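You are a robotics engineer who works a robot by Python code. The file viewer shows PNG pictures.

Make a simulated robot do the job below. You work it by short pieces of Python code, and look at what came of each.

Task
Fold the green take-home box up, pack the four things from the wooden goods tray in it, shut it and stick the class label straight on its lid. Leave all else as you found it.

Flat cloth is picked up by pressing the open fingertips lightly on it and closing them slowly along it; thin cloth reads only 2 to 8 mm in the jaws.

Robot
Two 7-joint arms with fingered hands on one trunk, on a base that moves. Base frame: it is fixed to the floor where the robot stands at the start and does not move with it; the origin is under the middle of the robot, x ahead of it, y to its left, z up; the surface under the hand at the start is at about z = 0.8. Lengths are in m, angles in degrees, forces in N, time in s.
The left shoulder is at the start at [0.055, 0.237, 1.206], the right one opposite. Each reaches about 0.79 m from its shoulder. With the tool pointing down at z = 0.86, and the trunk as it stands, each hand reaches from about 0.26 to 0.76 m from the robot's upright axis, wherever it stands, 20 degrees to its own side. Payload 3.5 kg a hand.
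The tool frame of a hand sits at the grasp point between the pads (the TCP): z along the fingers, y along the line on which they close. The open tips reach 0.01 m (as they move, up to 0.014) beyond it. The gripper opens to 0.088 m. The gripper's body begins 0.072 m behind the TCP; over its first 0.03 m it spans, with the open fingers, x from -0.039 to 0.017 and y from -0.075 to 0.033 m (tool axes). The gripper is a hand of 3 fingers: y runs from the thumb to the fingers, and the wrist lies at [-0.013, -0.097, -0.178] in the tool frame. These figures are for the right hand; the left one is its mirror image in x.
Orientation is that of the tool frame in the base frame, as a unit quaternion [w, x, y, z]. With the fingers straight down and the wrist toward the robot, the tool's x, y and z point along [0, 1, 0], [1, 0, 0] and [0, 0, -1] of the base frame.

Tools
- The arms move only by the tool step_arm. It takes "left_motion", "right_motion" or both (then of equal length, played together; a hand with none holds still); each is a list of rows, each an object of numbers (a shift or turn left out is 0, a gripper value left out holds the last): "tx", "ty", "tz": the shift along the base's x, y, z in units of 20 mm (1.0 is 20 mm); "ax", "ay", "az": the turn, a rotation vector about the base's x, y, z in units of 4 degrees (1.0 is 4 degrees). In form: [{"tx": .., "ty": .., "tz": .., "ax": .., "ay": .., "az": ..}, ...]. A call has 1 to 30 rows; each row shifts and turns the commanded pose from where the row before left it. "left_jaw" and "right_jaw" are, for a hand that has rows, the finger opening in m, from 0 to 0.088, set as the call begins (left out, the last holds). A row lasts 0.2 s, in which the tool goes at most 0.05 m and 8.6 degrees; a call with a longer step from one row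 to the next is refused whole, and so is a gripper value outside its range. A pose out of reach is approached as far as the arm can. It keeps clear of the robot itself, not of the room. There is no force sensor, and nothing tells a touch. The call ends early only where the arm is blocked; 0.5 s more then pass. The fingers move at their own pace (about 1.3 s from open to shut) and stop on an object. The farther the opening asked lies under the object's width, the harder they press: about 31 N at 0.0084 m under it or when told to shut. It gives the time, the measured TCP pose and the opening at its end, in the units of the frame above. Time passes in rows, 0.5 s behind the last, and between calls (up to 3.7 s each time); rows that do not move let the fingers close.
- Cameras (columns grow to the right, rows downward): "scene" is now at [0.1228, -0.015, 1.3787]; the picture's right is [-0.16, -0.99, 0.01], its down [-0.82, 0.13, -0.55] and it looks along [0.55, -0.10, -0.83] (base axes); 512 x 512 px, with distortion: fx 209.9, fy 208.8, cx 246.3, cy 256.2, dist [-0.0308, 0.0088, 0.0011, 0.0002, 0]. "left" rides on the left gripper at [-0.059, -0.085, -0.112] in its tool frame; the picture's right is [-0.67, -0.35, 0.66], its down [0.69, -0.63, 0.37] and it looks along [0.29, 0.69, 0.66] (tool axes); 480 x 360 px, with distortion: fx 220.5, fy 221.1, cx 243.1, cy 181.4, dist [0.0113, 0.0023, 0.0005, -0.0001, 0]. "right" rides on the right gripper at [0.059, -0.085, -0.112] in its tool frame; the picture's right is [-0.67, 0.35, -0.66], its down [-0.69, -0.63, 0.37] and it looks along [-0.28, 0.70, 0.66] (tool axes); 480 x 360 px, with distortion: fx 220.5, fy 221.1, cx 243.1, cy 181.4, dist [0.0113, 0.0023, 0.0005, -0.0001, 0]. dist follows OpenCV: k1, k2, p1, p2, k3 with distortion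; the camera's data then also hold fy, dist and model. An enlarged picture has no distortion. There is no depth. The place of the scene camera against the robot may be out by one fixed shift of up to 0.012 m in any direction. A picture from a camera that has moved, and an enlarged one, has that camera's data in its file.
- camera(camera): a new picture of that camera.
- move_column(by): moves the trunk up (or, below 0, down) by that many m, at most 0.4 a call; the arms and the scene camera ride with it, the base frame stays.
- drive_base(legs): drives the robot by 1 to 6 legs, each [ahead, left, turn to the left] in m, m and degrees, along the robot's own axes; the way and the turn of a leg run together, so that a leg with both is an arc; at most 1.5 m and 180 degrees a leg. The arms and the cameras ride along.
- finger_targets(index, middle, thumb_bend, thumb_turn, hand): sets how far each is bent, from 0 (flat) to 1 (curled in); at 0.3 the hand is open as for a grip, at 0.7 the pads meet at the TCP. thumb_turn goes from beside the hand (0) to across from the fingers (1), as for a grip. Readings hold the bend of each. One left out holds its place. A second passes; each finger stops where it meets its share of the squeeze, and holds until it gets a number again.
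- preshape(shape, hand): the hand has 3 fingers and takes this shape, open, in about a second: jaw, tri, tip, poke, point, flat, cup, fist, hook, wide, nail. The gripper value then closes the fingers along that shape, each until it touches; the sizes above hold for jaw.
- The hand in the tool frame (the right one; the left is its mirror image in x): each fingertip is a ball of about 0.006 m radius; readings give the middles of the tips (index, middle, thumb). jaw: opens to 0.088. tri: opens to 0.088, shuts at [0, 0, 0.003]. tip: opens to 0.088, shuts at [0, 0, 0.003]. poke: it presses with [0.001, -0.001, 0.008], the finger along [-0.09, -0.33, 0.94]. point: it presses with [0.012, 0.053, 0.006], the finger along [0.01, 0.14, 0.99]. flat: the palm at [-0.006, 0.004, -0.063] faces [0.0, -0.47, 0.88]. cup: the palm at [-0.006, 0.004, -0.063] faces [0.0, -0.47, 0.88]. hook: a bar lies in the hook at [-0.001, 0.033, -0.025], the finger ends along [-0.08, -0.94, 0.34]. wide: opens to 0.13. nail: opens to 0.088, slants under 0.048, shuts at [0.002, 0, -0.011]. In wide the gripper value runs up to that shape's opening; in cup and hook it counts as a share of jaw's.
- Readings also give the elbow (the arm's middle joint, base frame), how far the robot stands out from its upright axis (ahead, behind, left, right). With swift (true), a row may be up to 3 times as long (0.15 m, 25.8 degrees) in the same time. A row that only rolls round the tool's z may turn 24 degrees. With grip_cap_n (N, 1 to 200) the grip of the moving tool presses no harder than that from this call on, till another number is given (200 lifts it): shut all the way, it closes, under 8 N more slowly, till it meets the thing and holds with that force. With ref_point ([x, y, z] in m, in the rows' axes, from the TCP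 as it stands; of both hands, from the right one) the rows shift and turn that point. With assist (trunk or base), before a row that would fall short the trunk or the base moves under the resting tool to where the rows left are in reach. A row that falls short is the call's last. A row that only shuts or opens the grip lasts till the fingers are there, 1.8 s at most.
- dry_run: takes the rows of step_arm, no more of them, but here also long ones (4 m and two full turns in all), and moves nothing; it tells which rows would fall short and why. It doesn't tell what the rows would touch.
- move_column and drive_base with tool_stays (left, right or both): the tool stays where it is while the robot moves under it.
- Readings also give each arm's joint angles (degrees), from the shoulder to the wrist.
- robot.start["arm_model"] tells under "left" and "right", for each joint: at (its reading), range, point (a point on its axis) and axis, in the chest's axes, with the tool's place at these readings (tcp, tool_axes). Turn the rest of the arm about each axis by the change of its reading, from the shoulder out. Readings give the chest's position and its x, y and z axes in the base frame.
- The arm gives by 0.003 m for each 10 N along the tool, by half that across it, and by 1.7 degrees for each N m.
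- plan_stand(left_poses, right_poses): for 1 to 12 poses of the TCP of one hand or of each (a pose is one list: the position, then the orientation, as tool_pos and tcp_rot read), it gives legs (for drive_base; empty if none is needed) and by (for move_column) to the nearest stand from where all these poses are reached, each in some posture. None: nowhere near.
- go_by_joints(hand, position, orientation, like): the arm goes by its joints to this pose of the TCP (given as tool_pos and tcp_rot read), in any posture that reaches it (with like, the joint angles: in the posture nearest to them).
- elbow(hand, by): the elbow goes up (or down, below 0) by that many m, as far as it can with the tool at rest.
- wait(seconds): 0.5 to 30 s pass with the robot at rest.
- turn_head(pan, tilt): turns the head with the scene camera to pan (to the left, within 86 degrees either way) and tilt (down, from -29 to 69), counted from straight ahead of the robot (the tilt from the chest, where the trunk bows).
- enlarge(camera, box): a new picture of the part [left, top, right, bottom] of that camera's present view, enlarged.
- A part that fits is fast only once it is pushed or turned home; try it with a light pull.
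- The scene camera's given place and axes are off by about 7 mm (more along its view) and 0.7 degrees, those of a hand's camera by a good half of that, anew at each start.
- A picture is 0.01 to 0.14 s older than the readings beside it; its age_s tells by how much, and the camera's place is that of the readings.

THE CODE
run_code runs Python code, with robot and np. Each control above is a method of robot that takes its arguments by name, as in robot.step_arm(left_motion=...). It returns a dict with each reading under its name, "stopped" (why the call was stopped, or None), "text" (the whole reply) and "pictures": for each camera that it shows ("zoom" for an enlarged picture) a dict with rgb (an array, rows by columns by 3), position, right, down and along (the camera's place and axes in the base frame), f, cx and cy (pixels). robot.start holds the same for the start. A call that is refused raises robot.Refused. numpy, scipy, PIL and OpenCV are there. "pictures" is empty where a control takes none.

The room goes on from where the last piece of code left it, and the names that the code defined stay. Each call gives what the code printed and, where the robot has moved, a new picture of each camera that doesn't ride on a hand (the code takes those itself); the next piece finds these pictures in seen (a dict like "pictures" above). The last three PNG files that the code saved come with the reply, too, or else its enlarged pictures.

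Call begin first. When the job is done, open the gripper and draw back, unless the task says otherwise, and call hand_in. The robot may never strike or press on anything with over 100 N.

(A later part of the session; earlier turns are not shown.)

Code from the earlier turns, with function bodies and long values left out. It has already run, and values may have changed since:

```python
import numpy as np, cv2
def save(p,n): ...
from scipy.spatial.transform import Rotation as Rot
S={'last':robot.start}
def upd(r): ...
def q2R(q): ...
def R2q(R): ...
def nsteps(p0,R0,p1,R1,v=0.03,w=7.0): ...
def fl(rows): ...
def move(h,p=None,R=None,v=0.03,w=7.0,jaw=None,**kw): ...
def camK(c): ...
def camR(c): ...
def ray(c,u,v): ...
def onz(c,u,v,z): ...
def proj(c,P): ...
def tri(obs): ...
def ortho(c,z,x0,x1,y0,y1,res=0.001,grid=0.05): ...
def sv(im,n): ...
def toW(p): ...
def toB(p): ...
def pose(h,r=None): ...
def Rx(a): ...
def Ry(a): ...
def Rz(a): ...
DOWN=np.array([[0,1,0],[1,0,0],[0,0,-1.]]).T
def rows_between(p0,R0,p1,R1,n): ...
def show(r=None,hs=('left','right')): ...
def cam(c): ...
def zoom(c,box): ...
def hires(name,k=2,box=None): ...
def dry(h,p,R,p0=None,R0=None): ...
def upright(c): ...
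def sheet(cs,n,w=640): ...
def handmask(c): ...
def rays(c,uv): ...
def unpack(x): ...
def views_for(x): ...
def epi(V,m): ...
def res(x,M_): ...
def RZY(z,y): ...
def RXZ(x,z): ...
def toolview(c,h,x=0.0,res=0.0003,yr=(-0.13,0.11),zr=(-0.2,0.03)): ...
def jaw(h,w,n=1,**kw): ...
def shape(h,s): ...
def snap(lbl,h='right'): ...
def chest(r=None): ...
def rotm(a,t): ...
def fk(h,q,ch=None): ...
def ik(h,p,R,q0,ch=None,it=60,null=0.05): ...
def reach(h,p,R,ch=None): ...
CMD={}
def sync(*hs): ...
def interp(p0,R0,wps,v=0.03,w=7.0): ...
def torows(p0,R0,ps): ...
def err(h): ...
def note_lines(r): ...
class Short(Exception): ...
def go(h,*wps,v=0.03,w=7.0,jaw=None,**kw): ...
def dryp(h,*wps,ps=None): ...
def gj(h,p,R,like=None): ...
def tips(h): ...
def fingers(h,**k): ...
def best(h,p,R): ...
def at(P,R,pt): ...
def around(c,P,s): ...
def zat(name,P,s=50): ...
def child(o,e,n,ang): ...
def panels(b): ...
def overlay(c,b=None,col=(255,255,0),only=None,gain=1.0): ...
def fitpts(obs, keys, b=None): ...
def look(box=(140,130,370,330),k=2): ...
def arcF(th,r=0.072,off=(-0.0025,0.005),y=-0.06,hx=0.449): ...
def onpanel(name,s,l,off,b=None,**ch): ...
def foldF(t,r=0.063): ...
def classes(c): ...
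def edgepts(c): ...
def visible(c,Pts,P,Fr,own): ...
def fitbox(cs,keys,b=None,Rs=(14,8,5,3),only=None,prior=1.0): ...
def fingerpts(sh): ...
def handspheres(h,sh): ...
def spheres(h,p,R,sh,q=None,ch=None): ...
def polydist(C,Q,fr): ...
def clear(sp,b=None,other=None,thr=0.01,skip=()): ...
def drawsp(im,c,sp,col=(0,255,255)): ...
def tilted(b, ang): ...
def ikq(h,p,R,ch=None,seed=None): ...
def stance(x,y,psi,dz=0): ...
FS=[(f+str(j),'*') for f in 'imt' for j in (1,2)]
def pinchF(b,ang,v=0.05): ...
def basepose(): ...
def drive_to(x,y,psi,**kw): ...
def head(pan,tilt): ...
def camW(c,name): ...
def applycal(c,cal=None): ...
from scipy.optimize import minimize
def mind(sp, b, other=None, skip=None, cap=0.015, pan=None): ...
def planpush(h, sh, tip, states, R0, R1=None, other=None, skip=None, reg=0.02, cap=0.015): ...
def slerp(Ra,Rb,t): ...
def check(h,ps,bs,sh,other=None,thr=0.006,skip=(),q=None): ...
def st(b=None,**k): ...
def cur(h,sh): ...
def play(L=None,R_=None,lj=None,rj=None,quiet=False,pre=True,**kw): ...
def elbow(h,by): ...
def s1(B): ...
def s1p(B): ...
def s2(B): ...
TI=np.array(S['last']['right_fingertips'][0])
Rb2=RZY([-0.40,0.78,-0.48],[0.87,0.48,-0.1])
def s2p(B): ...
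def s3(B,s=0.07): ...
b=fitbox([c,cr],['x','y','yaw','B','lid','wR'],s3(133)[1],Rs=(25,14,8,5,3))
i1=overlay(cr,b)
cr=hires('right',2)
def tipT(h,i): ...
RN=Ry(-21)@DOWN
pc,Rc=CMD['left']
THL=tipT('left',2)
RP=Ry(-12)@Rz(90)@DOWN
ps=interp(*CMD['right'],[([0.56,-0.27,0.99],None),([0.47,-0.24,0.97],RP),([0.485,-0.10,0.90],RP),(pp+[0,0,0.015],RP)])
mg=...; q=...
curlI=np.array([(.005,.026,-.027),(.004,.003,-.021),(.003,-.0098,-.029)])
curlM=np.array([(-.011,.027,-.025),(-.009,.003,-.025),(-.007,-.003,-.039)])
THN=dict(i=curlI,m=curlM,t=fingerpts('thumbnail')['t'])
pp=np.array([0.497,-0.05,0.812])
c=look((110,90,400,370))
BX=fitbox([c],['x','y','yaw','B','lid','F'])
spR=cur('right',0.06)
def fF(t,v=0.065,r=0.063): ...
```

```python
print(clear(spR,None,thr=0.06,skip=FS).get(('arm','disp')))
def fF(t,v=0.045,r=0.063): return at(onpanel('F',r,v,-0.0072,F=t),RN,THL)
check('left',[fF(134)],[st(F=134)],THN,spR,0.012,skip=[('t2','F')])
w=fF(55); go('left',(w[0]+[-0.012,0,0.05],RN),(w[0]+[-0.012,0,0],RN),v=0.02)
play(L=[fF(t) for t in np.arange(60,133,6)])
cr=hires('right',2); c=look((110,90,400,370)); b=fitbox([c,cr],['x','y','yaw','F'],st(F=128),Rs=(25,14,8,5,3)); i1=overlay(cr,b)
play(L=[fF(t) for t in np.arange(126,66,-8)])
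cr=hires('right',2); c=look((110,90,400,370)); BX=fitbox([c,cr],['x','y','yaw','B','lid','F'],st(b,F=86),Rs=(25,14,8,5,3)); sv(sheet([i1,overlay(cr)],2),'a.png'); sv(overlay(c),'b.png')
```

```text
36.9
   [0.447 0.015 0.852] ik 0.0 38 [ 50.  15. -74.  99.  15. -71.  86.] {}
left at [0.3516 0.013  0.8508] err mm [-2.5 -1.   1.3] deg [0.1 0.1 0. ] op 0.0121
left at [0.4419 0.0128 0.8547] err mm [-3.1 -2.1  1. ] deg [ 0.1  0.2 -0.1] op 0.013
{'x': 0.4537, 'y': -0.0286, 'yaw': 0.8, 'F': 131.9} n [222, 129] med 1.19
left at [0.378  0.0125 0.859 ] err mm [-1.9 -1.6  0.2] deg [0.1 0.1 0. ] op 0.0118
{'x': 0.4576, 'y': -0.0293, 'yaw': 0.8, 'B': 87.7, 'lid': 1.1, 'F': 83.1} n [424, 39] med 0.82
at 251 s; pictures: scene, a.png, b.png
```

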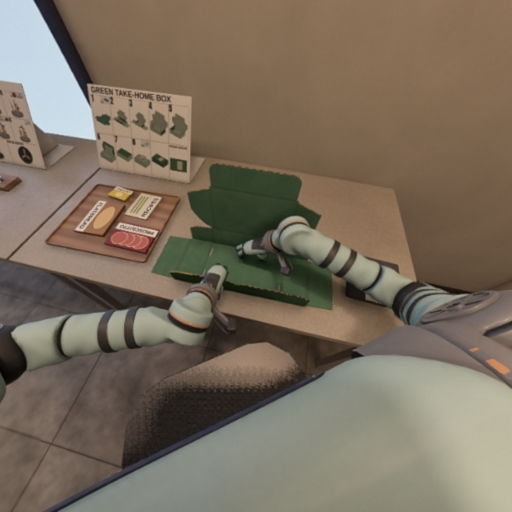

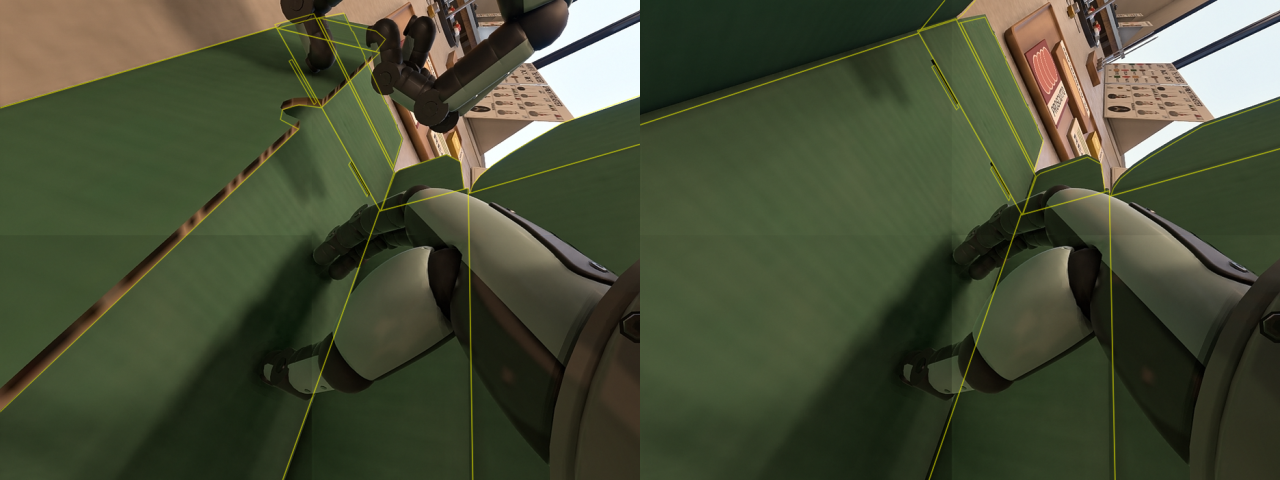

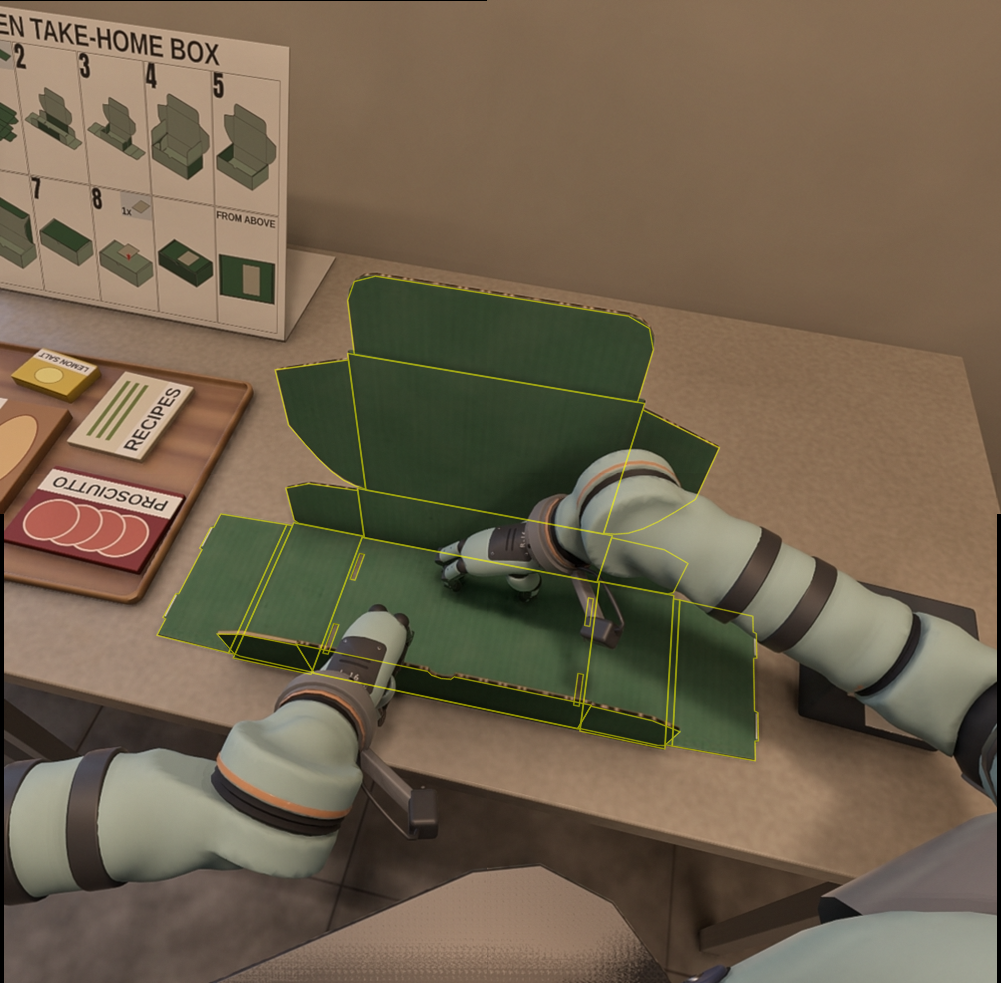

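```python
play(L=[fF(t) for t in list(np.arange(78,137,7))+[139,141,141,141]+list(np.arange(134,70,-8))])
cr=hires('right',2); c=look((110,90,400,370)); BX=fitbox([c],['x','y','yaw','B','lid','F','eFL','eFR'],st(F=89),Rs=(14,8,5,3)); sv(overlay(c),'b.png')
```

```text
left at [0.3876 0.0122 0.8622] err mm [-1.1 -2.1  0. ] deg [0.1 0.1 0. ] op 0.0118
{'x': 0.4576, 'y': -0.0296, 'yaw': 0.8, 'B': 87.2, 'lid': 1.7, 'F': 92.4, 'eFL': -2.7, 'eFR': -2.4} n [406] med 0.7
at 255 s; pictures: scene, b.png
```

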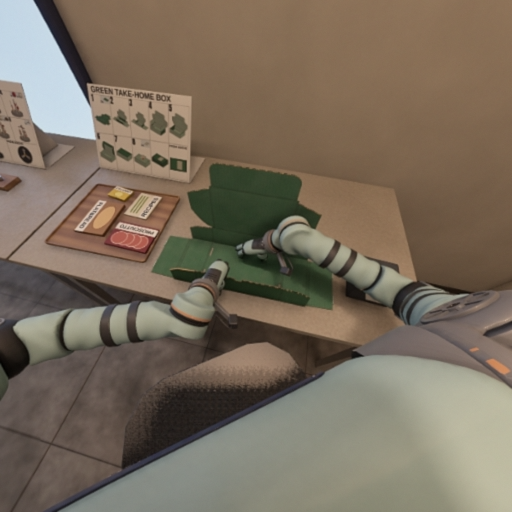

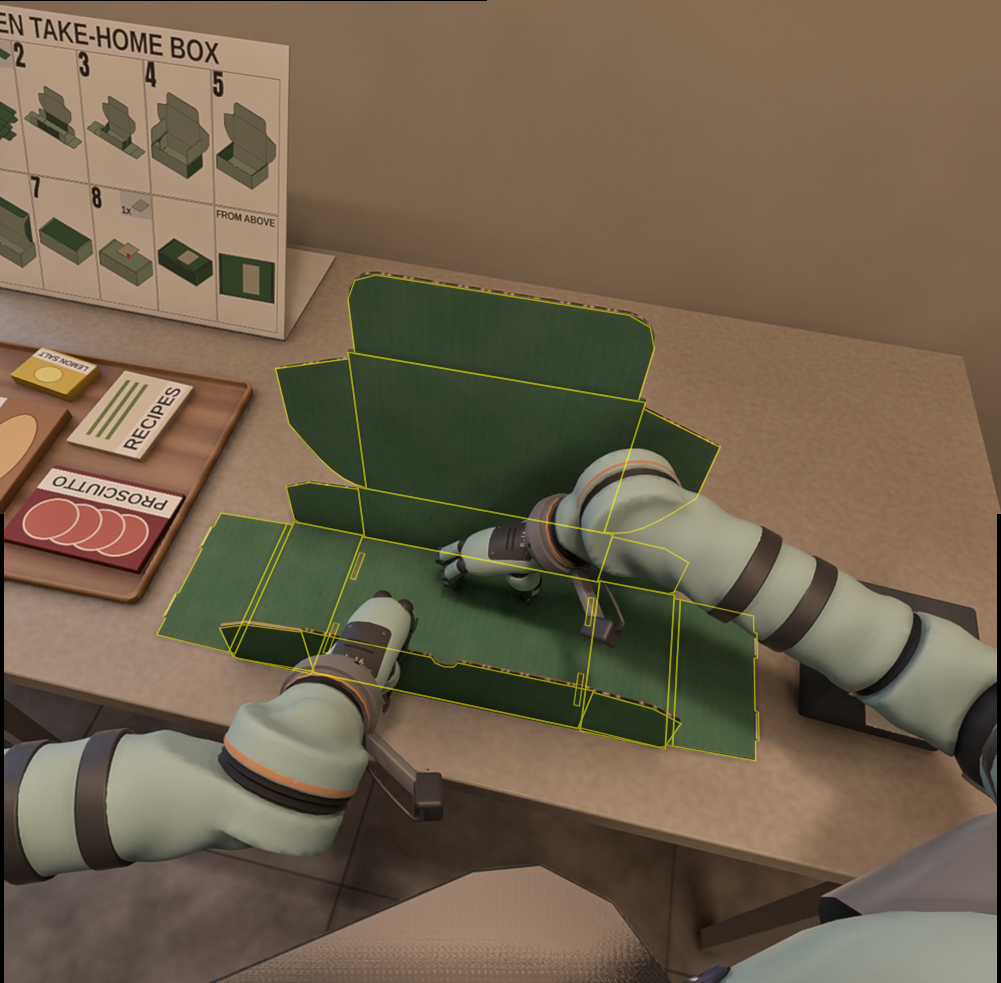

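```python
pc,Rc=CMD['left']; go('left',(pc+[-0.01,0,0.07],Rc),([0.30,0.17,1.0],Rz(10)@DOWN))
pc,Rc=CMD['right']; go('right',(pc+[-0.005,0,0.03],Rc),([0.47,-0.10,0.93],Rc),([0.44,-0.25,1.0],Rz(60)@DOWN))
drive_to(0.02,-0.03,0); head(0,55); show()
def look(box=(130,100,380,340),k=2): return hires('scene',k,box)
c=look(); BX=fitbox([c],['x','y','yaw','B','lid','F','eFL','eFR','eBL','eBR']); sv(overlay(c),'b.png')
```

```text
left at [0.2999 0.1675 1.0009] err mm [-0.1 -2.5  0.9] deg [-0.2 -0.4 -0.1] op 0.0118
DRY right hand would fall short: row 11, 12 (row 11: joint 1, 4 at its end (1 is at the shoulder); short by 0.018 m and 3.0 degrees; the last pose is in reach with the trunk moved by 0.05 m; with assist the robot looks for a place from which the rows are in reach)
Traceback (most recent call last):
  File "code57", line 3, in <module>
    pc,Rc=CMD['right']; go('right',(pc+[-0.005,0,0.03],Rc),([0.47,-0.10,0.93],Rc),([0.44,-0.25,1.0],Rz(60)@DOWN))
                        ~~^^^^^^^^^^^^^^^^^^^^^^^^^^^^^^^^^^^^^^^^^^^^^^^^^^^^^^^^^^^^^^^^^^^^^^^^^^^^^^^^^^^^^^^
  File "code22", line 71, in go
    return play(L=ps,lj=jaw,**kw) if h=='left' else play(R_=ps,rj=jaw,**kw)
                                                    ~~~~^^^^^^^^^^^^^^^^^^^
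  File "code47", line 8, in play
    if 'every row' not in t: print('DRY',t); raise Short()
                                             ^^^^^^^^^^^^^
Short
at 258 s; pictures: scene
```

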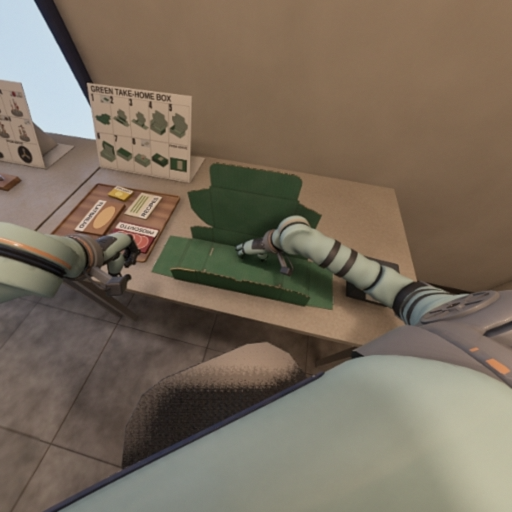

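```python
pc,Rc=CMD['right']; go('right',(pc+[-0.005,0,0.03],Rc),([0.475,-0.14,0.97],Ry(-5)@Rz(90)@DOWN))
drive_to(0.02,-0.03,0); head(0,55); show()
def look(box=(130,100,380,340),k=2): return hires('scene',k,box)
c=look(); BX=fitbox([c],['x','y','yaw','B','lid','F','eFL','eFR','eBL','eBR']); sv(overlay(c),'b.png')
```

```text
right at [ 0.4738 -0.1374  0.9692] err mm [-1.2  2.6 -0.8] deg [ 0.2 -0.2 -0.2] op 0.0596
base [ 0.0216 -0.0249  0.2   ] None []
left [0.4083 0.0549 1.0003] z [ 0.003 -0.003 -1.   ] y [ 0.905 -0.426  0.004] open 0.0118 fingers elb [0.31  0.394 1.146] j [65.6, 54.8, -59.4, 137.5, 77.4, -99.8, 98.9]
right [ 0.373  -0.295   0.9706] z [ 0.07  -0.048 -0.996] y [0.578 0.816 0.002] open 0.0596 jaw elb [ 0.096 -0.549  1.096] j [5.1, 70.7, -1.4, 134.5, 99.0, -76.8, 9.4]
t 263.8 stopped None chest [ 0.0204 -0.0265  1.1993]
{'x': 0.4552, 'y': -0.0281, 'yaw': 0.9, 'B': 87.8, 'lid': 0.8, 'F': 92.8, 'eFL': -2.6, 'eFR': -2.2, 'eBL': 0.4, 'eBR': 0.7} n [450] med 0.73
at 264 s; pictures: scene, b.png
```

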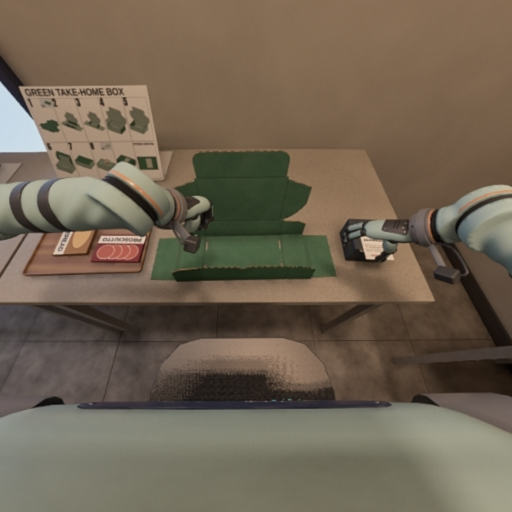

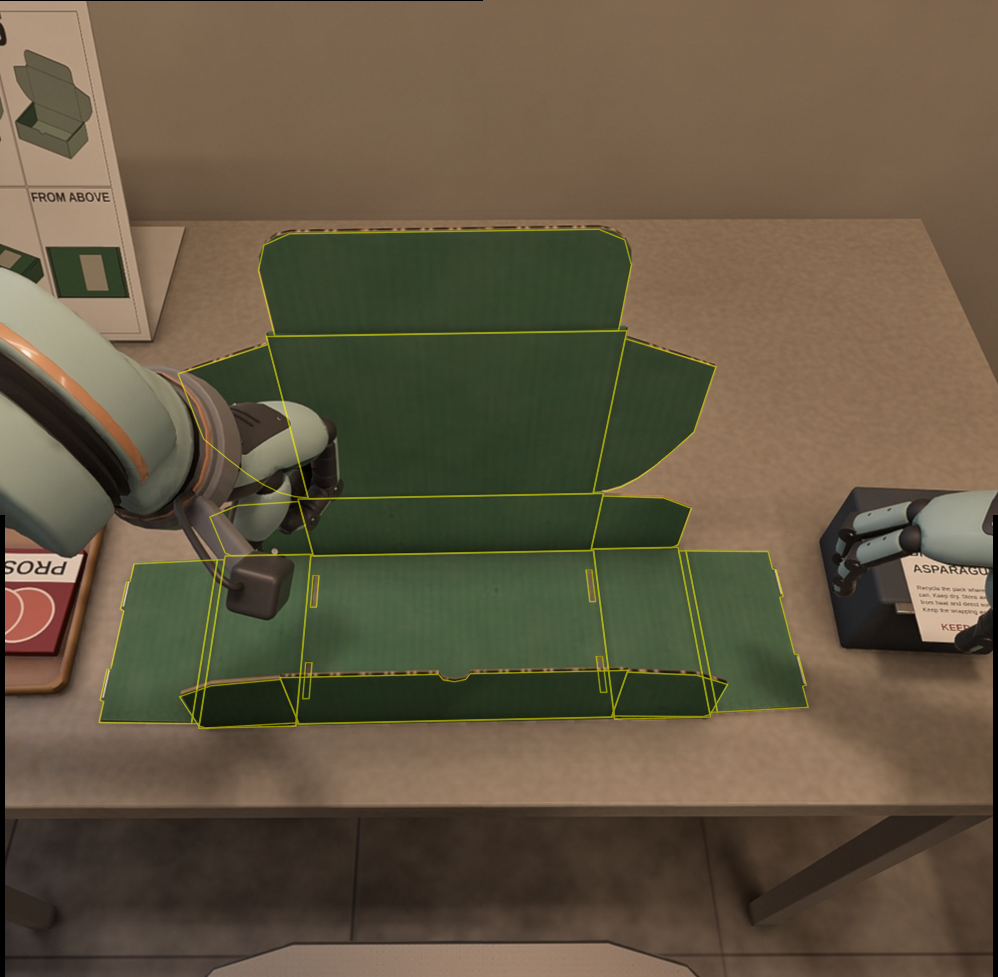

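```python
print('tray edge',onz(c,76,660,0.812),onz(c,100,530,0.812))
go('left',([0.40,0.22,0.99],Rz(-50)@DOWN))
shape('left','point'); jaw('left',0.088); upd(robot.wait(seconds=0.5)); print(S['last']['left_fingertips'],S['last']['left_bend'])
RP=Ry(-3)@Rz(85)@DOWN; pp=np.array([0.458,-0.065,0.812])
go('right',([0.44,-0.15,0.96],RP),([0.456,-0.07,0.92],RP),(pp+[0,0,0.012],RP),jaw=0.06)
go('right',(pp-[0,0,0.004],RP),v=0.004); print(tips('right')); show()
spR=cur('right',0.06)
TIL=tipT('left',0)
def earst(name,a,l=0.055,s=0.047,**k):
    b=st(**{name:a},**k); return onpanel(name,l,s,-0.0072,b),b
def RF(d,up=(0,0,1)):
    # orientation with the straight index along d, knuckle side toward 'up'
    return RZY(d,up)@Rx(20)
RE={}
for nm,d,k in (('eFL',[0.3,-0.55,-0.78],{}),('eBL',[-0.1,-0.7,-0.7],dict(eFL=85))):
    R0=RF(d,(0.3,-0.8,0.6) if nm=='eFL' else (0.5,-0.6,0.6))
    RE[nm]=planpush('left','point',TIL,[earst(nm,a,**k) for a in (-8,20,60,95,128)],R0,other=spR,skip={'i2':[nm],'i1':[nm]},cap=0.012,reg=0.01)
    As=[-8,15,40,70,100,128]; print(nm,RE[nm][0][:,2],RE[nm][1][:,2])
    check('left',[at(earst(nm,a,**k)[0],slerp(*RE[nm],(a+8)/136),TIL) for a in As],[earst(nm,a,**k)[1] for a in As],'point',spR,0.008,skip=[('i2',nm)])
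```

```text
tray edge [0.4259 0.2705 0.812 ] [0.5533 0.2792 0.812 ]
left at [0.4004 0.2209 0.991 ] err mm [0.4 0.9 1. ] deg [-0.  -0.2 -0.2] op 0.0118
[[-0.0118, 0.0529, 0.0002], [0.0078, -0.0051, -0.0474], [-0.0152, 0.0262, -0.0229]] [0.29, 1.0, 0.99, 0.87]
right at [ 0.4588 -0.0665  0.8241] err mm [ 0.8 -1.5  0.1] deg [-0.2  0.2 -0.1] op 0.0596
right at [ 0.4589 -0.0659  0.8125] err mm [ 0.9 -0.9  4.5] deg [-0.1  0.1  0. ] op 0.0595
[[ 0.4571 -0.0302  0.8084]
 [ 0.4711 -0.0306  0.8097]
 [ 0.4558 -0.1027  0.809 ]]
left [0.3975 0.2219 0.9899] z [ 0.  0. -1.] y [ 0.642 -0.767  0.   ] open 0.0 point elb [0.15  0.507 1.23 ] j [40.1, 94.1, -43.5, 132.8, 98.6, -48.0, 15.0]
right [ 0.4589 -0.0659  0.8125] z [ 0.05  -0.002 -0.999] y [0.086 0.996 0.002] open 0.0595 jaw elb [ 0.247 -0.367  0.979] j [36.9, 27.2, -41.2, 92.6, 84.4, -78.1, -18.8]
t 273.5 stopped None chest [ 0.0196 -0.0246  1.1999]
cost 2.3 [ 1.  5. -0. -2.  3. -4.]
eFL [ 0.112  -0.2477 -0.9623] [ 0.1272 -0.3155 -0.9404]
   [0.352 0.197 0.835] ik 0.0 25 [ 10.  74. -40. 119. 108. -29. -48.] {('i1', 'eFL'): 0.3}
   [0.375 0.198 0.833] ik 0.0 30 [  7.  66. -31. 114. 109. -40. -47.] {('i1', 'eFL'): 3.8}
   [0.398 0.19  0.832] ik 0.0 35 [  8.  58. -26. 109. 108. -50. -44.] {('i1', 'eFL'): 6.9}
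   [0.418 0.169 0.83 ] ik 0.0 38 [ 11.  51. -24. 106. 105. -56. -41.] {}
   [0.426 0.141 0.829] ik 0.0 39 [ 13.  45. -24. 105. 101. -58. -38.] {}
   [0.419 0.115 0.828] ik 0.0 37 [ 13.  42. -25. 107.  97. -57. -36.] {('i1', 'eFL'): 5.6}
cost 10.1 [ 19.  15. -18.   1.   1.  -0.]
eBL [-0.5685 -0.0271 -0.8222] [-0.2813 -0.422  -0.8619]
   [0.548 0.202 0.846] ik 0.02 0 [  71.   22.  -12.    2.  107. -122.  -37.] {('i1', 'eBL'): 5.3}
   [0.523 0.203 0.844] ik 1.329 0 [ 170.   35.  -22.    2.   83.  -43. -172.] {('i1', 'eBL'): 7.2}
   [0.498 0.194 0.842] ik 0.832 0 [ -66.  147.   83.    2.  164. -164. -170.] {}
   [0.476 0.171 0.839] ik 0.86 0 [ -66.  147.   88.    2.  164. -164. -172.] {}
   [0.468 0.142 0.835] ik 0.886 0 [ -66.  147.   90.    2.  164. -164. -172.] {}
   [0.473 0.114 0.831] ik 0.906 0 [ -66.  147.   93.    2.  164. -164. -170.] {('i1', 'eBL'): 6.3}
at 274 s; pictures: scene
```

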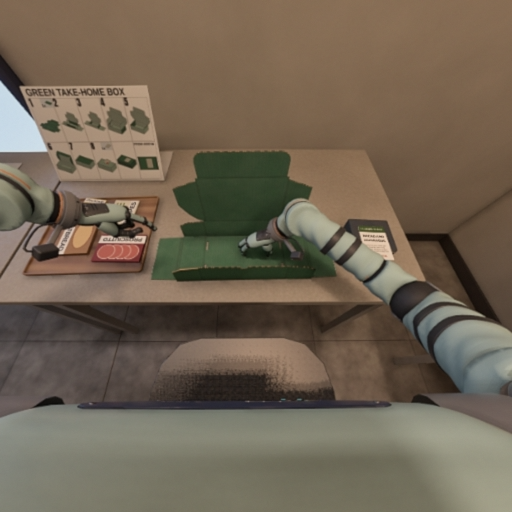

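```python
def earpath(h,nm,tip,As,**k): return [at(earst(nm,a,**k)[0],slerp(*RE[nm],np.clip((a+8)/136,0,1)),tip) for a in As]
w=earpath('left','eFL',TIL,[-12])[0]
q=ikq('left',w[0]+[0,0,0.08],w[1],None,[20,55,-25,110,100,-50,-30])[0]; print(q.round(0))
gj('left',w[0]+[-0.005,0,0.10],w[1],q)
go('left',w,v=0.02)
play(L=earpath('left','eFL',TIL,np.arange(-6,129,6)))
c=look(); cr=hires('right',2); b=fitbox([c,cr],['x','y','yaw','F','eFL'],st(eFL=126,F=88),Rs=(25,14,8,5,3)); i1=overlay(c,b)
play(L=earpath('left','eFL',TIL,np.arange(120,55,-8)))
c=look(); BX=fitbox([c],['x','y','yaw','F','eFL'],st(b,eFL=85,F=90),Rs=(25,14,8,5,3)); sv(np.hstack([i1[400:800,50:700],overlay(c)[400:800,50:700]]),'b.png')
```

```text
[ -2.  70. -14. 129. 106. -49. -28.]
left gj err [ 0.2829 -0.2908  1.1712] [ 0.0725  0.0201 -0.1078] [] [-2.8, 75.2, -11.3, 132.4, 108.1, -46.4, -26.5]
left at [0.3476 0.1947 0.8354] err mm [-0.8 -0.6  0.2] deg [-0.   0.2 -0.1] op 0.0
left at [0.4195 0.1153 0.8295] err mm [-0.7 -1.7  1.1] deg [-0.  -0.1 -0.1] op 0.0
{'x': 0.4648, 'y': -0.0206, 'yaw': -2.5, 'F': 75.8, 'eFL': 116.4} n [62, 27] med 1.4
left at [0.4073 0.1807 0.8315] err mm [-3.   0.3  0.9] deg [-0.   0.2  0.2] op 0.0804
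{'x': 0.4799, 'y': -0.019, 'yaw': -8.6, 'F': 93.1, 'eFL': 62.1} n [229] med 0.56
at 285 s; pictures: scene, b.png
```

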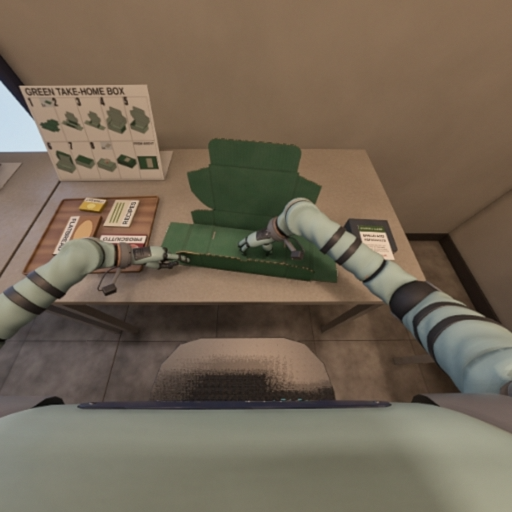

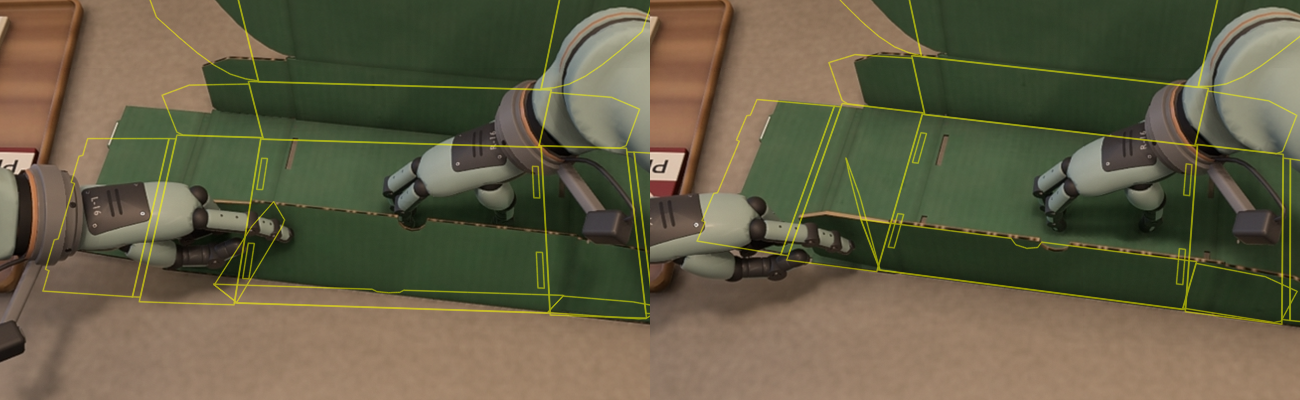

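```python
print(S['last']['left_fingertips'],S['last']['left_bend'])
BX.update(x=0.478,y=-0.038,yaw=-8.5,eFL=0,F=93); BX=fitbox([c],['x','y','yaw','F','B','lid','eFL'],Rs=(20,14,8,5,3))
pc,Rc=CMD['left']; go('left',(pc+[-0.03,0.01,0.0],Rc))
cl=hires('left',2); sv(overlay(cl,gain=1.4),'a.png')
z=zat('left',onpanel('eFL',0.035,0.0,0),70); sv(np.clip(z['rgb']*1.8,0,255).astype(np.uint8),'b.png')
```

```text
[[-0.011, 0.0517, 0.0002], [0.0078, -0.0051, -0.0474], [-0.0152, 0.0262, -0.0229]] [0.29, 1.0, 0.99, 0.87]
{'x': 0.477, 'y': -0.039, 'yaw': -8.6, 'F': 93.2, 'B': 83.7, 'lid': 2.0, 'eFL': -2.4} n [409] med 0.65
left at [0.38   0.1914 0.8298] err mm [-0.3  1.  -0.8] deg [-0.   0.1  0.4] op 0.0804
at 286 s; pictures: scene, a.png, b.png
```

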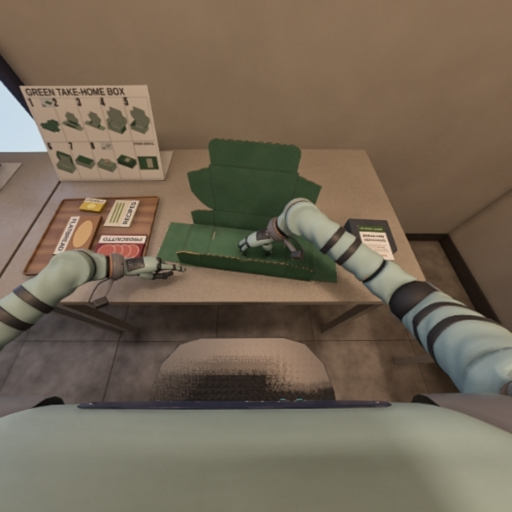

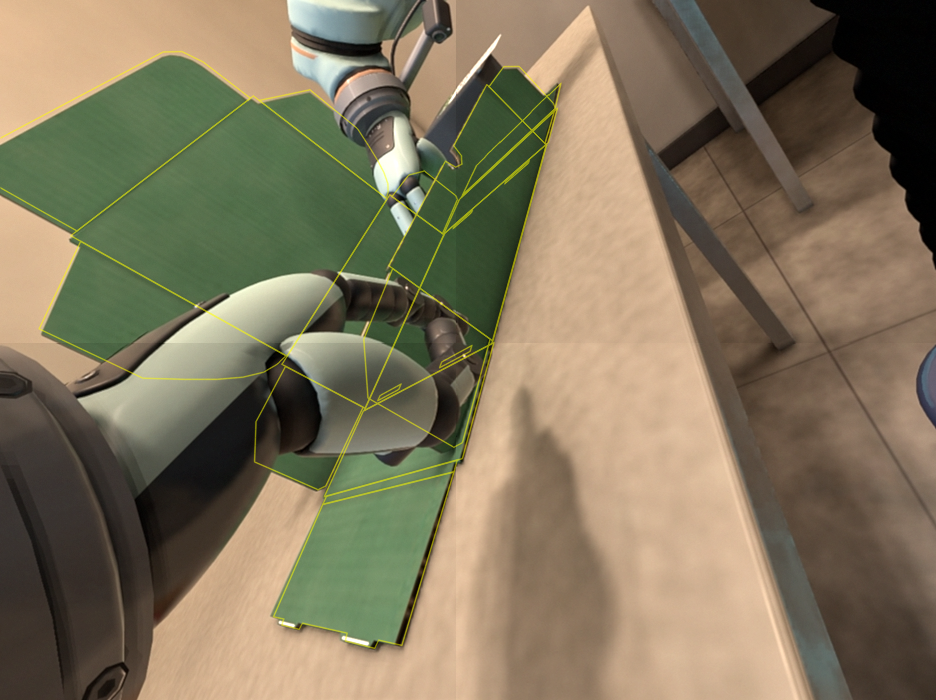

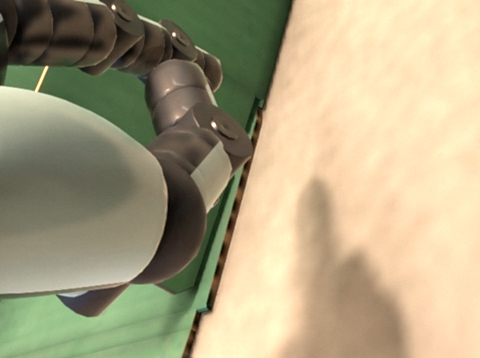

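```python
pc,Rc=CMD['left']; go('left',(pc+[-0.01,0.03,0.09],Rc))
def movebox(h,tgt,v=-0.04,lift=0.0,tilt=-5,r=0.056):
    global BX
    def gp(b): return onpanel('F',r,v,0,b),Rz(b['yaw'])@Ry(tilt)@DOWN
    p,R=gp(BX); go(h,(p+[0,0,0.05],R),jaw=0.04); go(h,(p,R),v=0.015,quiet=True)
    jaw(h,0.0,grip_cap_n=20); b1=st(**tgt); p1,R1=gp(b1)
    go(h,(p1+[0,0,lift],R1),v=0.006,w=1.5); go(h,(p1,R1),quiet=True); jaw(h,0.04,grip_cap_n=200); go(h,(p1+[0,0,0.05],R1),quiet=True)
    BX=b1
pc,Rc=CMD['right']; go('right',(pc+[0,0,0.11],Rc))
p=onpanel('F',0.056,-0.04,0); go('right',(p+[0,0,0.07],Rz(BX['yaw'])@Ry(-5)@DOWN))
movebox('right',dict(x=0.455,y=-0.042,yaw=1.0))
c=look(); BX=fitbox([c],['x','y','yaw','F','B','lid','eFL'],Rs=(25,14,8,5,3)); sv(overlay(c),'b.png'); show()
```

```text
left at [0.3686 0.221  0.9219] err mm [-1.7  0.6  1.3] deg [-0.   0.1  0.4] op 0.0804
right at [ 0.4589 -0.0666  0.9182] err mm [ 0.9 -1.6  0.2] deg [-0.1  0.   0. ] op 0.0606
right at [ 0.3971 -0.0688  0.927 ] err mm [ 1.  -1.6 -0.4] deg [-0.2  0.3 -0.1] op 0.0606
right at [ 0.3976 -0.0704  0.9079] err mm [ 1.5 -3.3  0.5] deg [-0.3  0.2  0.1] op 0.0477
right at [ 0.3824 -0.0862  0.8574] err mm [ 2.3 -2.9 -0. ] deg [-0.2  0.2 -0.2] op 0.0
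{'x': 0.4565, 'y': -0.0447, 'yaw': -1.3, 'F': 91.5, 'B': 84.0, 'lid': 1.5, 'eFL': -2.7} n [373] med 0.74
left [0.3701 0.2202 0.9203] z [ 0.117 -0.28  -0.953] y [ 0.356 -0.884  0.303] open 0.0804 point elb [0.077 0.498 1.095] j [-1.1, 71.1, -10.9, 122.7, 118.8, -51.8, -38.8]
right [ 0.3815 -0.0855  0.9085] z [ 0.082 -0.002 -0.997] y [0.997 0.014 0.081] open 0.0398 jaw elb [ 0.181 -0.331  0.926] j [24.1, 18.2, -47.3, 132.8, 42.0, -135.0, 102.9]
t 300.0 stopped None chest [ 0.0199 -0.0245  1.1999]
at 300 s; pictures: scene, b.png
```

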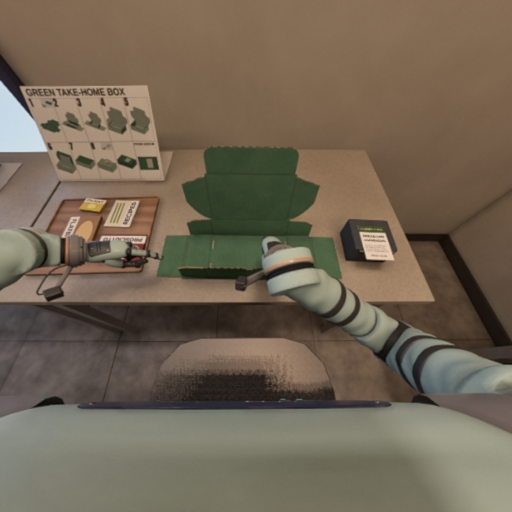

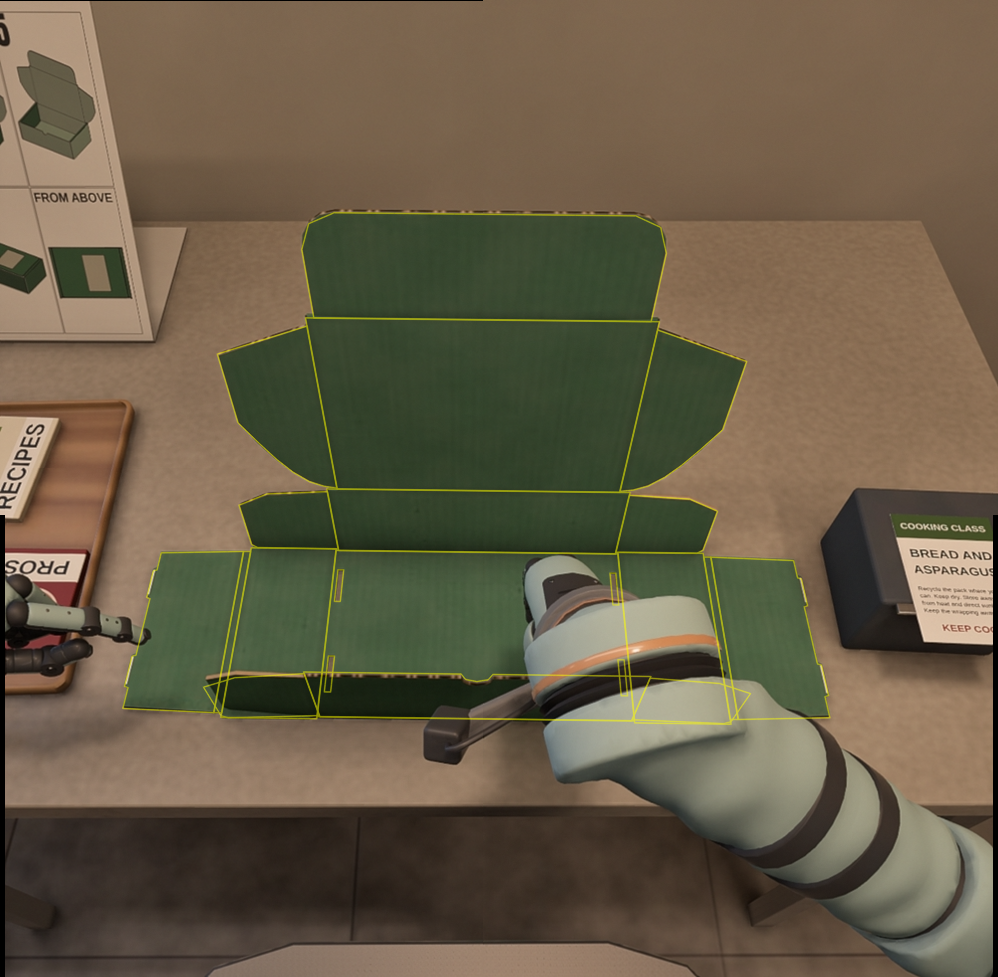

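```python
sync('right')
def hold(h,v=0.0,u=0.0,op=0.06,press=0.006,yaw=None,tilt=-3):
    s_=1 if h=='right' else -1
    R=Rz(BX['yaw'])@Ry(tilt)@Rz(s_*87 if yaw is None else yaw)@DOWN; p=onpanel('base',u,v,0); p[2]=0.8125
    p0=CMD[h][0]; go(h,([p0[0],p0[1],max(p0[2],0.92)],None),([p[0],p[1],0.92],R),(p+[0,0,0.012],R),jaw=op,quiet=True)
    if np.linalg.norm(err(h)[0])>0.002: sync(h)
    go(h,(p-[0,0,press],R),v=0.005); return cur(h,float(op))
spR=hold('right',v=-0.005,u=0.003)
BX.update(eFL=8); c=look(); BX=fitbox([c],['x','y','yaw','F','B','lid','eFL'])
def shoulder(h): return fk(h,S['last'][h+'_joint angles'])[2][1]
_mind=mind
def planpush(h,sh,tip,states,R0,R1=None,other=None,skip=None,reg=0.02,cap=0.015,wmax=0.53):
    R1=R0 if R1 is None else R1; pans=[panels(b) for _,b in states]; ts=np.linspace(0,1,len(states)); shd=shoulder(h); wr=np.array([-.013 if h=='right' else .013,-.097,-.178])
    def Rs(x): return Rot.from_rotvec(np.radians(x[:3])).as_matrix()@R0, Rot.from_rotvec(np.radians(x[3:])).as_matrix()@R1
    def f(x):
        Ra,Rb=Rs(x); rv=Rot.from_matrix(Rb@Ra.T).as_rotvec(); cst=reg*(x@x)
        for t,(Pt,b),pn in zip(ts,states,pans):
            R=Rot.from_rotvec(rv*t).as_matrix()@Ra; p=Pt-R@tip; cst+=mind(spheres(h,p,R,sh),b,other,skip,cap,pn)[0]
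            d=np.linalg.norm(p+R@wr-shd); cst+=(max(0,d-wmax)*300)**2+(max(0,0.29-d)*300)**2
        return cst
    s=minimize(f,np.zeros(6),method='Powell',options=dict(maxfev=450,xtol=0.5,ftol=0.01)); print('cost',round(s.fun,1),s.x.round(0)); return Rs(s.x)
def earst(name,a,l=0.062,s=0.014,**k):
    b=st(**{name:a},**k); return onpanel(name,l,s,-0.0072,b),b
def RF(d,up=(0,0,1)): return RZY(d,up)@Rx(20)
TIL=tipT('left',0); PT='point'
nm='eFL'; k=dict(F=90)
RE[nm]=planpush('left',PT,TIL,[earst(nm,a,**k) for a in (-8,20,60,95,128)],RF([0.55,-0.35,-0.75]),RF([-0.1,-0.65,-0.75]),other=spR,skip={'i2':'*','i1':[nm,'sL','table','base']},cap=0.012,reg=0.01)
As=[-8,15,40,70,100,128]; print(RE[nm][0].T,RE[nm][1].T)
check('left',earpath('left',nm,TIL,As,**k),[earst(nm,a,**k)[1] for a in As],PT,spR,0.007,skip=[('i2',nm)])
```

```text
right at [ 0.4607 -0.049   0.8122] err mm [1.3 0.8 5.7] deg [ 0.2  0.1 -0.1] op 0.0594
{'x': 0.4563, 'y': -0.0448, 'yaw': -1.2, 'F': 91.9, 'B': 83.8, 'lid': 1.7, 'eFL': -2.3} n [421] med 0.66
cost 2.6 [ 2.  3. -1.  7. -2. -1.]
[[ 0.5553  0.8317  0.0004]
 [ 0.7949 -0.5308  0.294 ]
 [ 0.2447 -0.163  -0.9558]] [[ 0.9853 -0.1694  0.0198]
 [-0.1692 -0.9565  0.2378]
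 [-0.0214 -0.2376 -0.9711]]
   [0.33  0.175 0.799] ik 0.0 16 [-19.  40. -19. 128.  41. -40.   5.] {('i1', 'eFL'): 5.7, ('i2', 'table'): 7.0}
   [0.362 0.182 0.8  ] ik 0.0 24 [ -5.  55. -28. 120.  56. -31.  -3.] {('i1', 'eFL'): 6.8, ('i2', 'sL'): 4.5, ('i2', 'table'): 7.0}
   [0.397 0.177 0.8  ] ik 0.0 32 [ 16.  65. -47. 112.  83. -22. -26.] {('i2', 'sL'): 4.5, ('i2', 'table'): 7.0}
   [0.431 0.156 0.801] ik 0.0 44 [ 22.  55. -42. 100. 108. -44. -48.] {('i2', 'sL'): 4.4, ('i2', 'table'): 6.9}
   [0.45  0.124 0.802] ik 0.0 51 [ 26.  42. -33.  89. 113. -70. -51.] {('i2', 'base'): 4.4, ('i2', 'sL'): 6.3, ('i2', 'table'): 6.9}
   [0.452 0.093 0.802] ik 0.0 48 [ 32.  32. -30.  81. 116. -89. -53.] {('i2', 'base'): 4.4, ('i1', 'eFL'): 6.5, ('i2', 'table'): 6.9}
at 305 s; pictures: scene, 653_zoom.png, 654_zoom.png, 655_zoom.png
```

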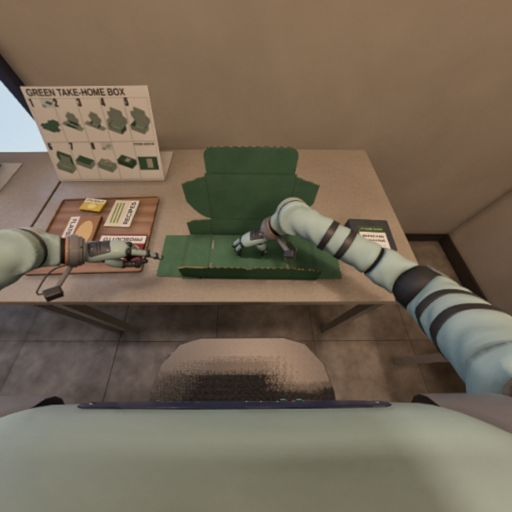

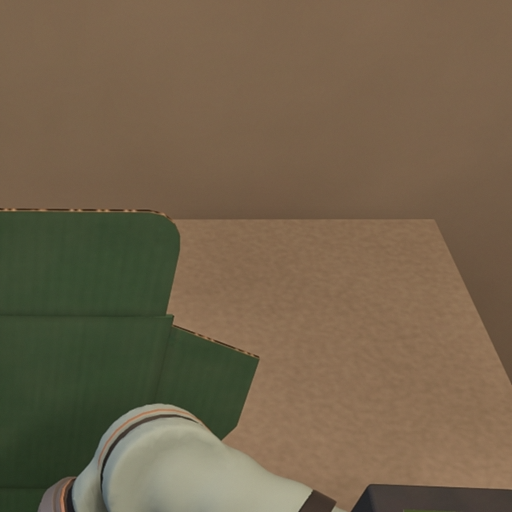

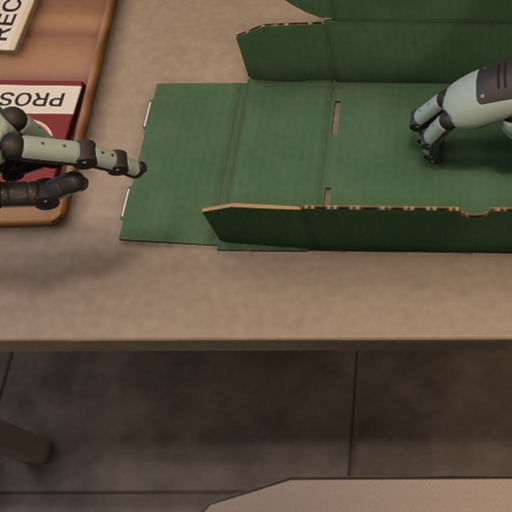

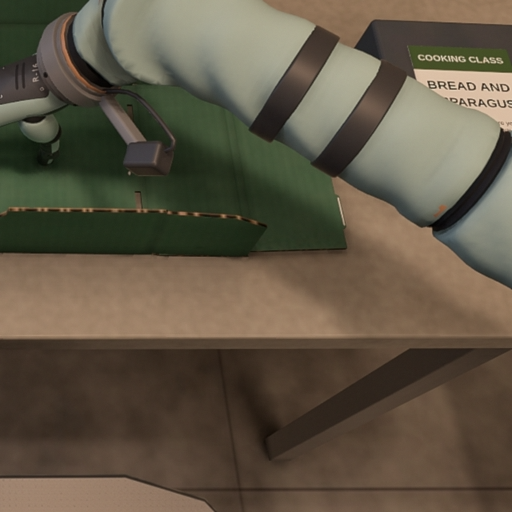

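```python
def crop(im,box=(50,380,750,800)): return im[box[1]:box[3],box[0]:box[2]]
w=earpath('left',nm,TIL,[-8],**k)[0]
go('left',(w[0]+[-0.005,0.01,0.08],w[1])); 
if np.linalg.norm(err('left')[0])>0.002: sync('left')
go('left',w,v=0.02)
play(L=earpath('left',nm,TIL,np.arange(-2,41,6),**k))
c=look(); b=fitbox([c],['x','y','yaw','F'],st(eFL=40)); sv(crop(overlay(c,b)),'b.png')
```

```text
left at [0.3241 0.1841 0.8794] err mm [-0.6 -1.1  0.1] deg [-0.3 -0.  -0.1] op 0.0804
left at [0.3289 0.1752 0.7977] err mm [-0.8 -0.  -1.6] deg [-0.3 -0.  -0.1] op 0.0804
left at [0.3976 0.1783 0.7995] err mm [ 0.6  0.8 -0.8] deg [-0.3 -0.1  0.1] op 0.0804
{'x': 0.4562, 'y': -0.0448, 'yaw': -1.2, 'F': 91.9} n [403] med 0.69
at 311 s; pictures: scene, b.png
```

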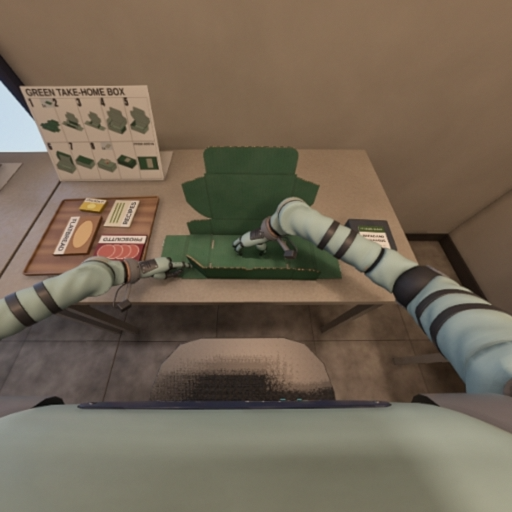

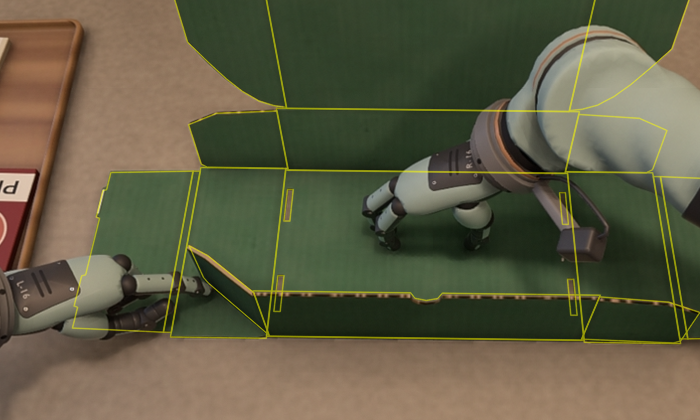

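```python
play(L=earpath('left',nm,TIL,list(np.arange(46,119,6))+[122,122]+list(np.arange(114,55,-8)),**k))
c=look(); BX=fitbox([c],['x','y','yaw','F','eFL'],st(eFL=82),Rs=(20,14,8,5,3)); sv(crop(overlay(c)),'b.png')
nm='eBL'; k=dict(B=86)
RE[nm]=planpush('left',PT,TIL,[earst(nm,a,**k) for a in (-8,20,60,95,125)],RZY([-0.5,-0.5,-0.7],[0.7,-0.7,0]),RF([0.0,-0.65,-0.75]),other=spR,skip={'i2':'*','i1':[nm,'sL','table','base']},cap=0.012,reg=0.01)
As=[-8,15,40,70,100,125]; print(RE[nm][0].T,RE[nm][1].T)
check('left',earpath('left',nm,TIL,As,**k),[earst(nm,a,**k)[1] for a in As],PT,spR,0.007,skip=[('i2',nm)])
```

```text
left at [0.4196 0.1662 0.8002] err mm [ 0.9 -0.2 -0.6] deg [-0.3  0.1  0. ] op 0.0001
{'x': 0.4565, 'y': -0.0447, 'yaw': -1.3, 'F': 91.4, 'eFL': 76.1} n [417] med 0.71
cost 79.2 [ 3.  8. 14.  7. -6. -3.]
[[ 0.2528  0.6234 -0.7399]
 [ 0.8473 -0.5118 -0.1417]
 [-0.4671 -0.5911 -0.6576]] [[ 0.992  -0.0646  0.1085]
 [-0.0888 -0.9677  0.2359]
 [ 0.0897 -0.2437 -0.9657]]
   [0.514 0.168 0.814] ik 0.0 46 [ 34.  34. -21.  62. 118. -84.  10.] {('i1', 'eBL'): -2.7, ('i0', 'eBL'): 5.0, ('t2', 'eBL'): 5.2}
   [0.495 0.176 0.809] ik 0.0 52 [ 30.  29.  -9.  66. 112. -94.   1.] {('i1', 'eBL'): 1.5, ('t2', 'eBL'): 6.8, ('i2', 'sL'): 6.0}
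   [0.48  0.173 0.806] ik 0.0 51 [ 27.  28.  -7.  71. 111. -97. -11.] {('i1', 'eBL'): 5.1}
   [0.471 0.154 0.804] ik 0.0 50 [ 25.  27. -10.  77. 110. -96. -25.] {}
   [0.479 0.124 0.805] ik 0.0 49 [ 27.  26. -14.  78. 108. -94. -39.] {}
   [0.497 0.097 0.807] ik 0.0 47 [ 31.  24. -17.  76. 106. -92. -52.] {('i1', 'eBL'): 6.6}
at 316 s; pictures: scene, b.png
```

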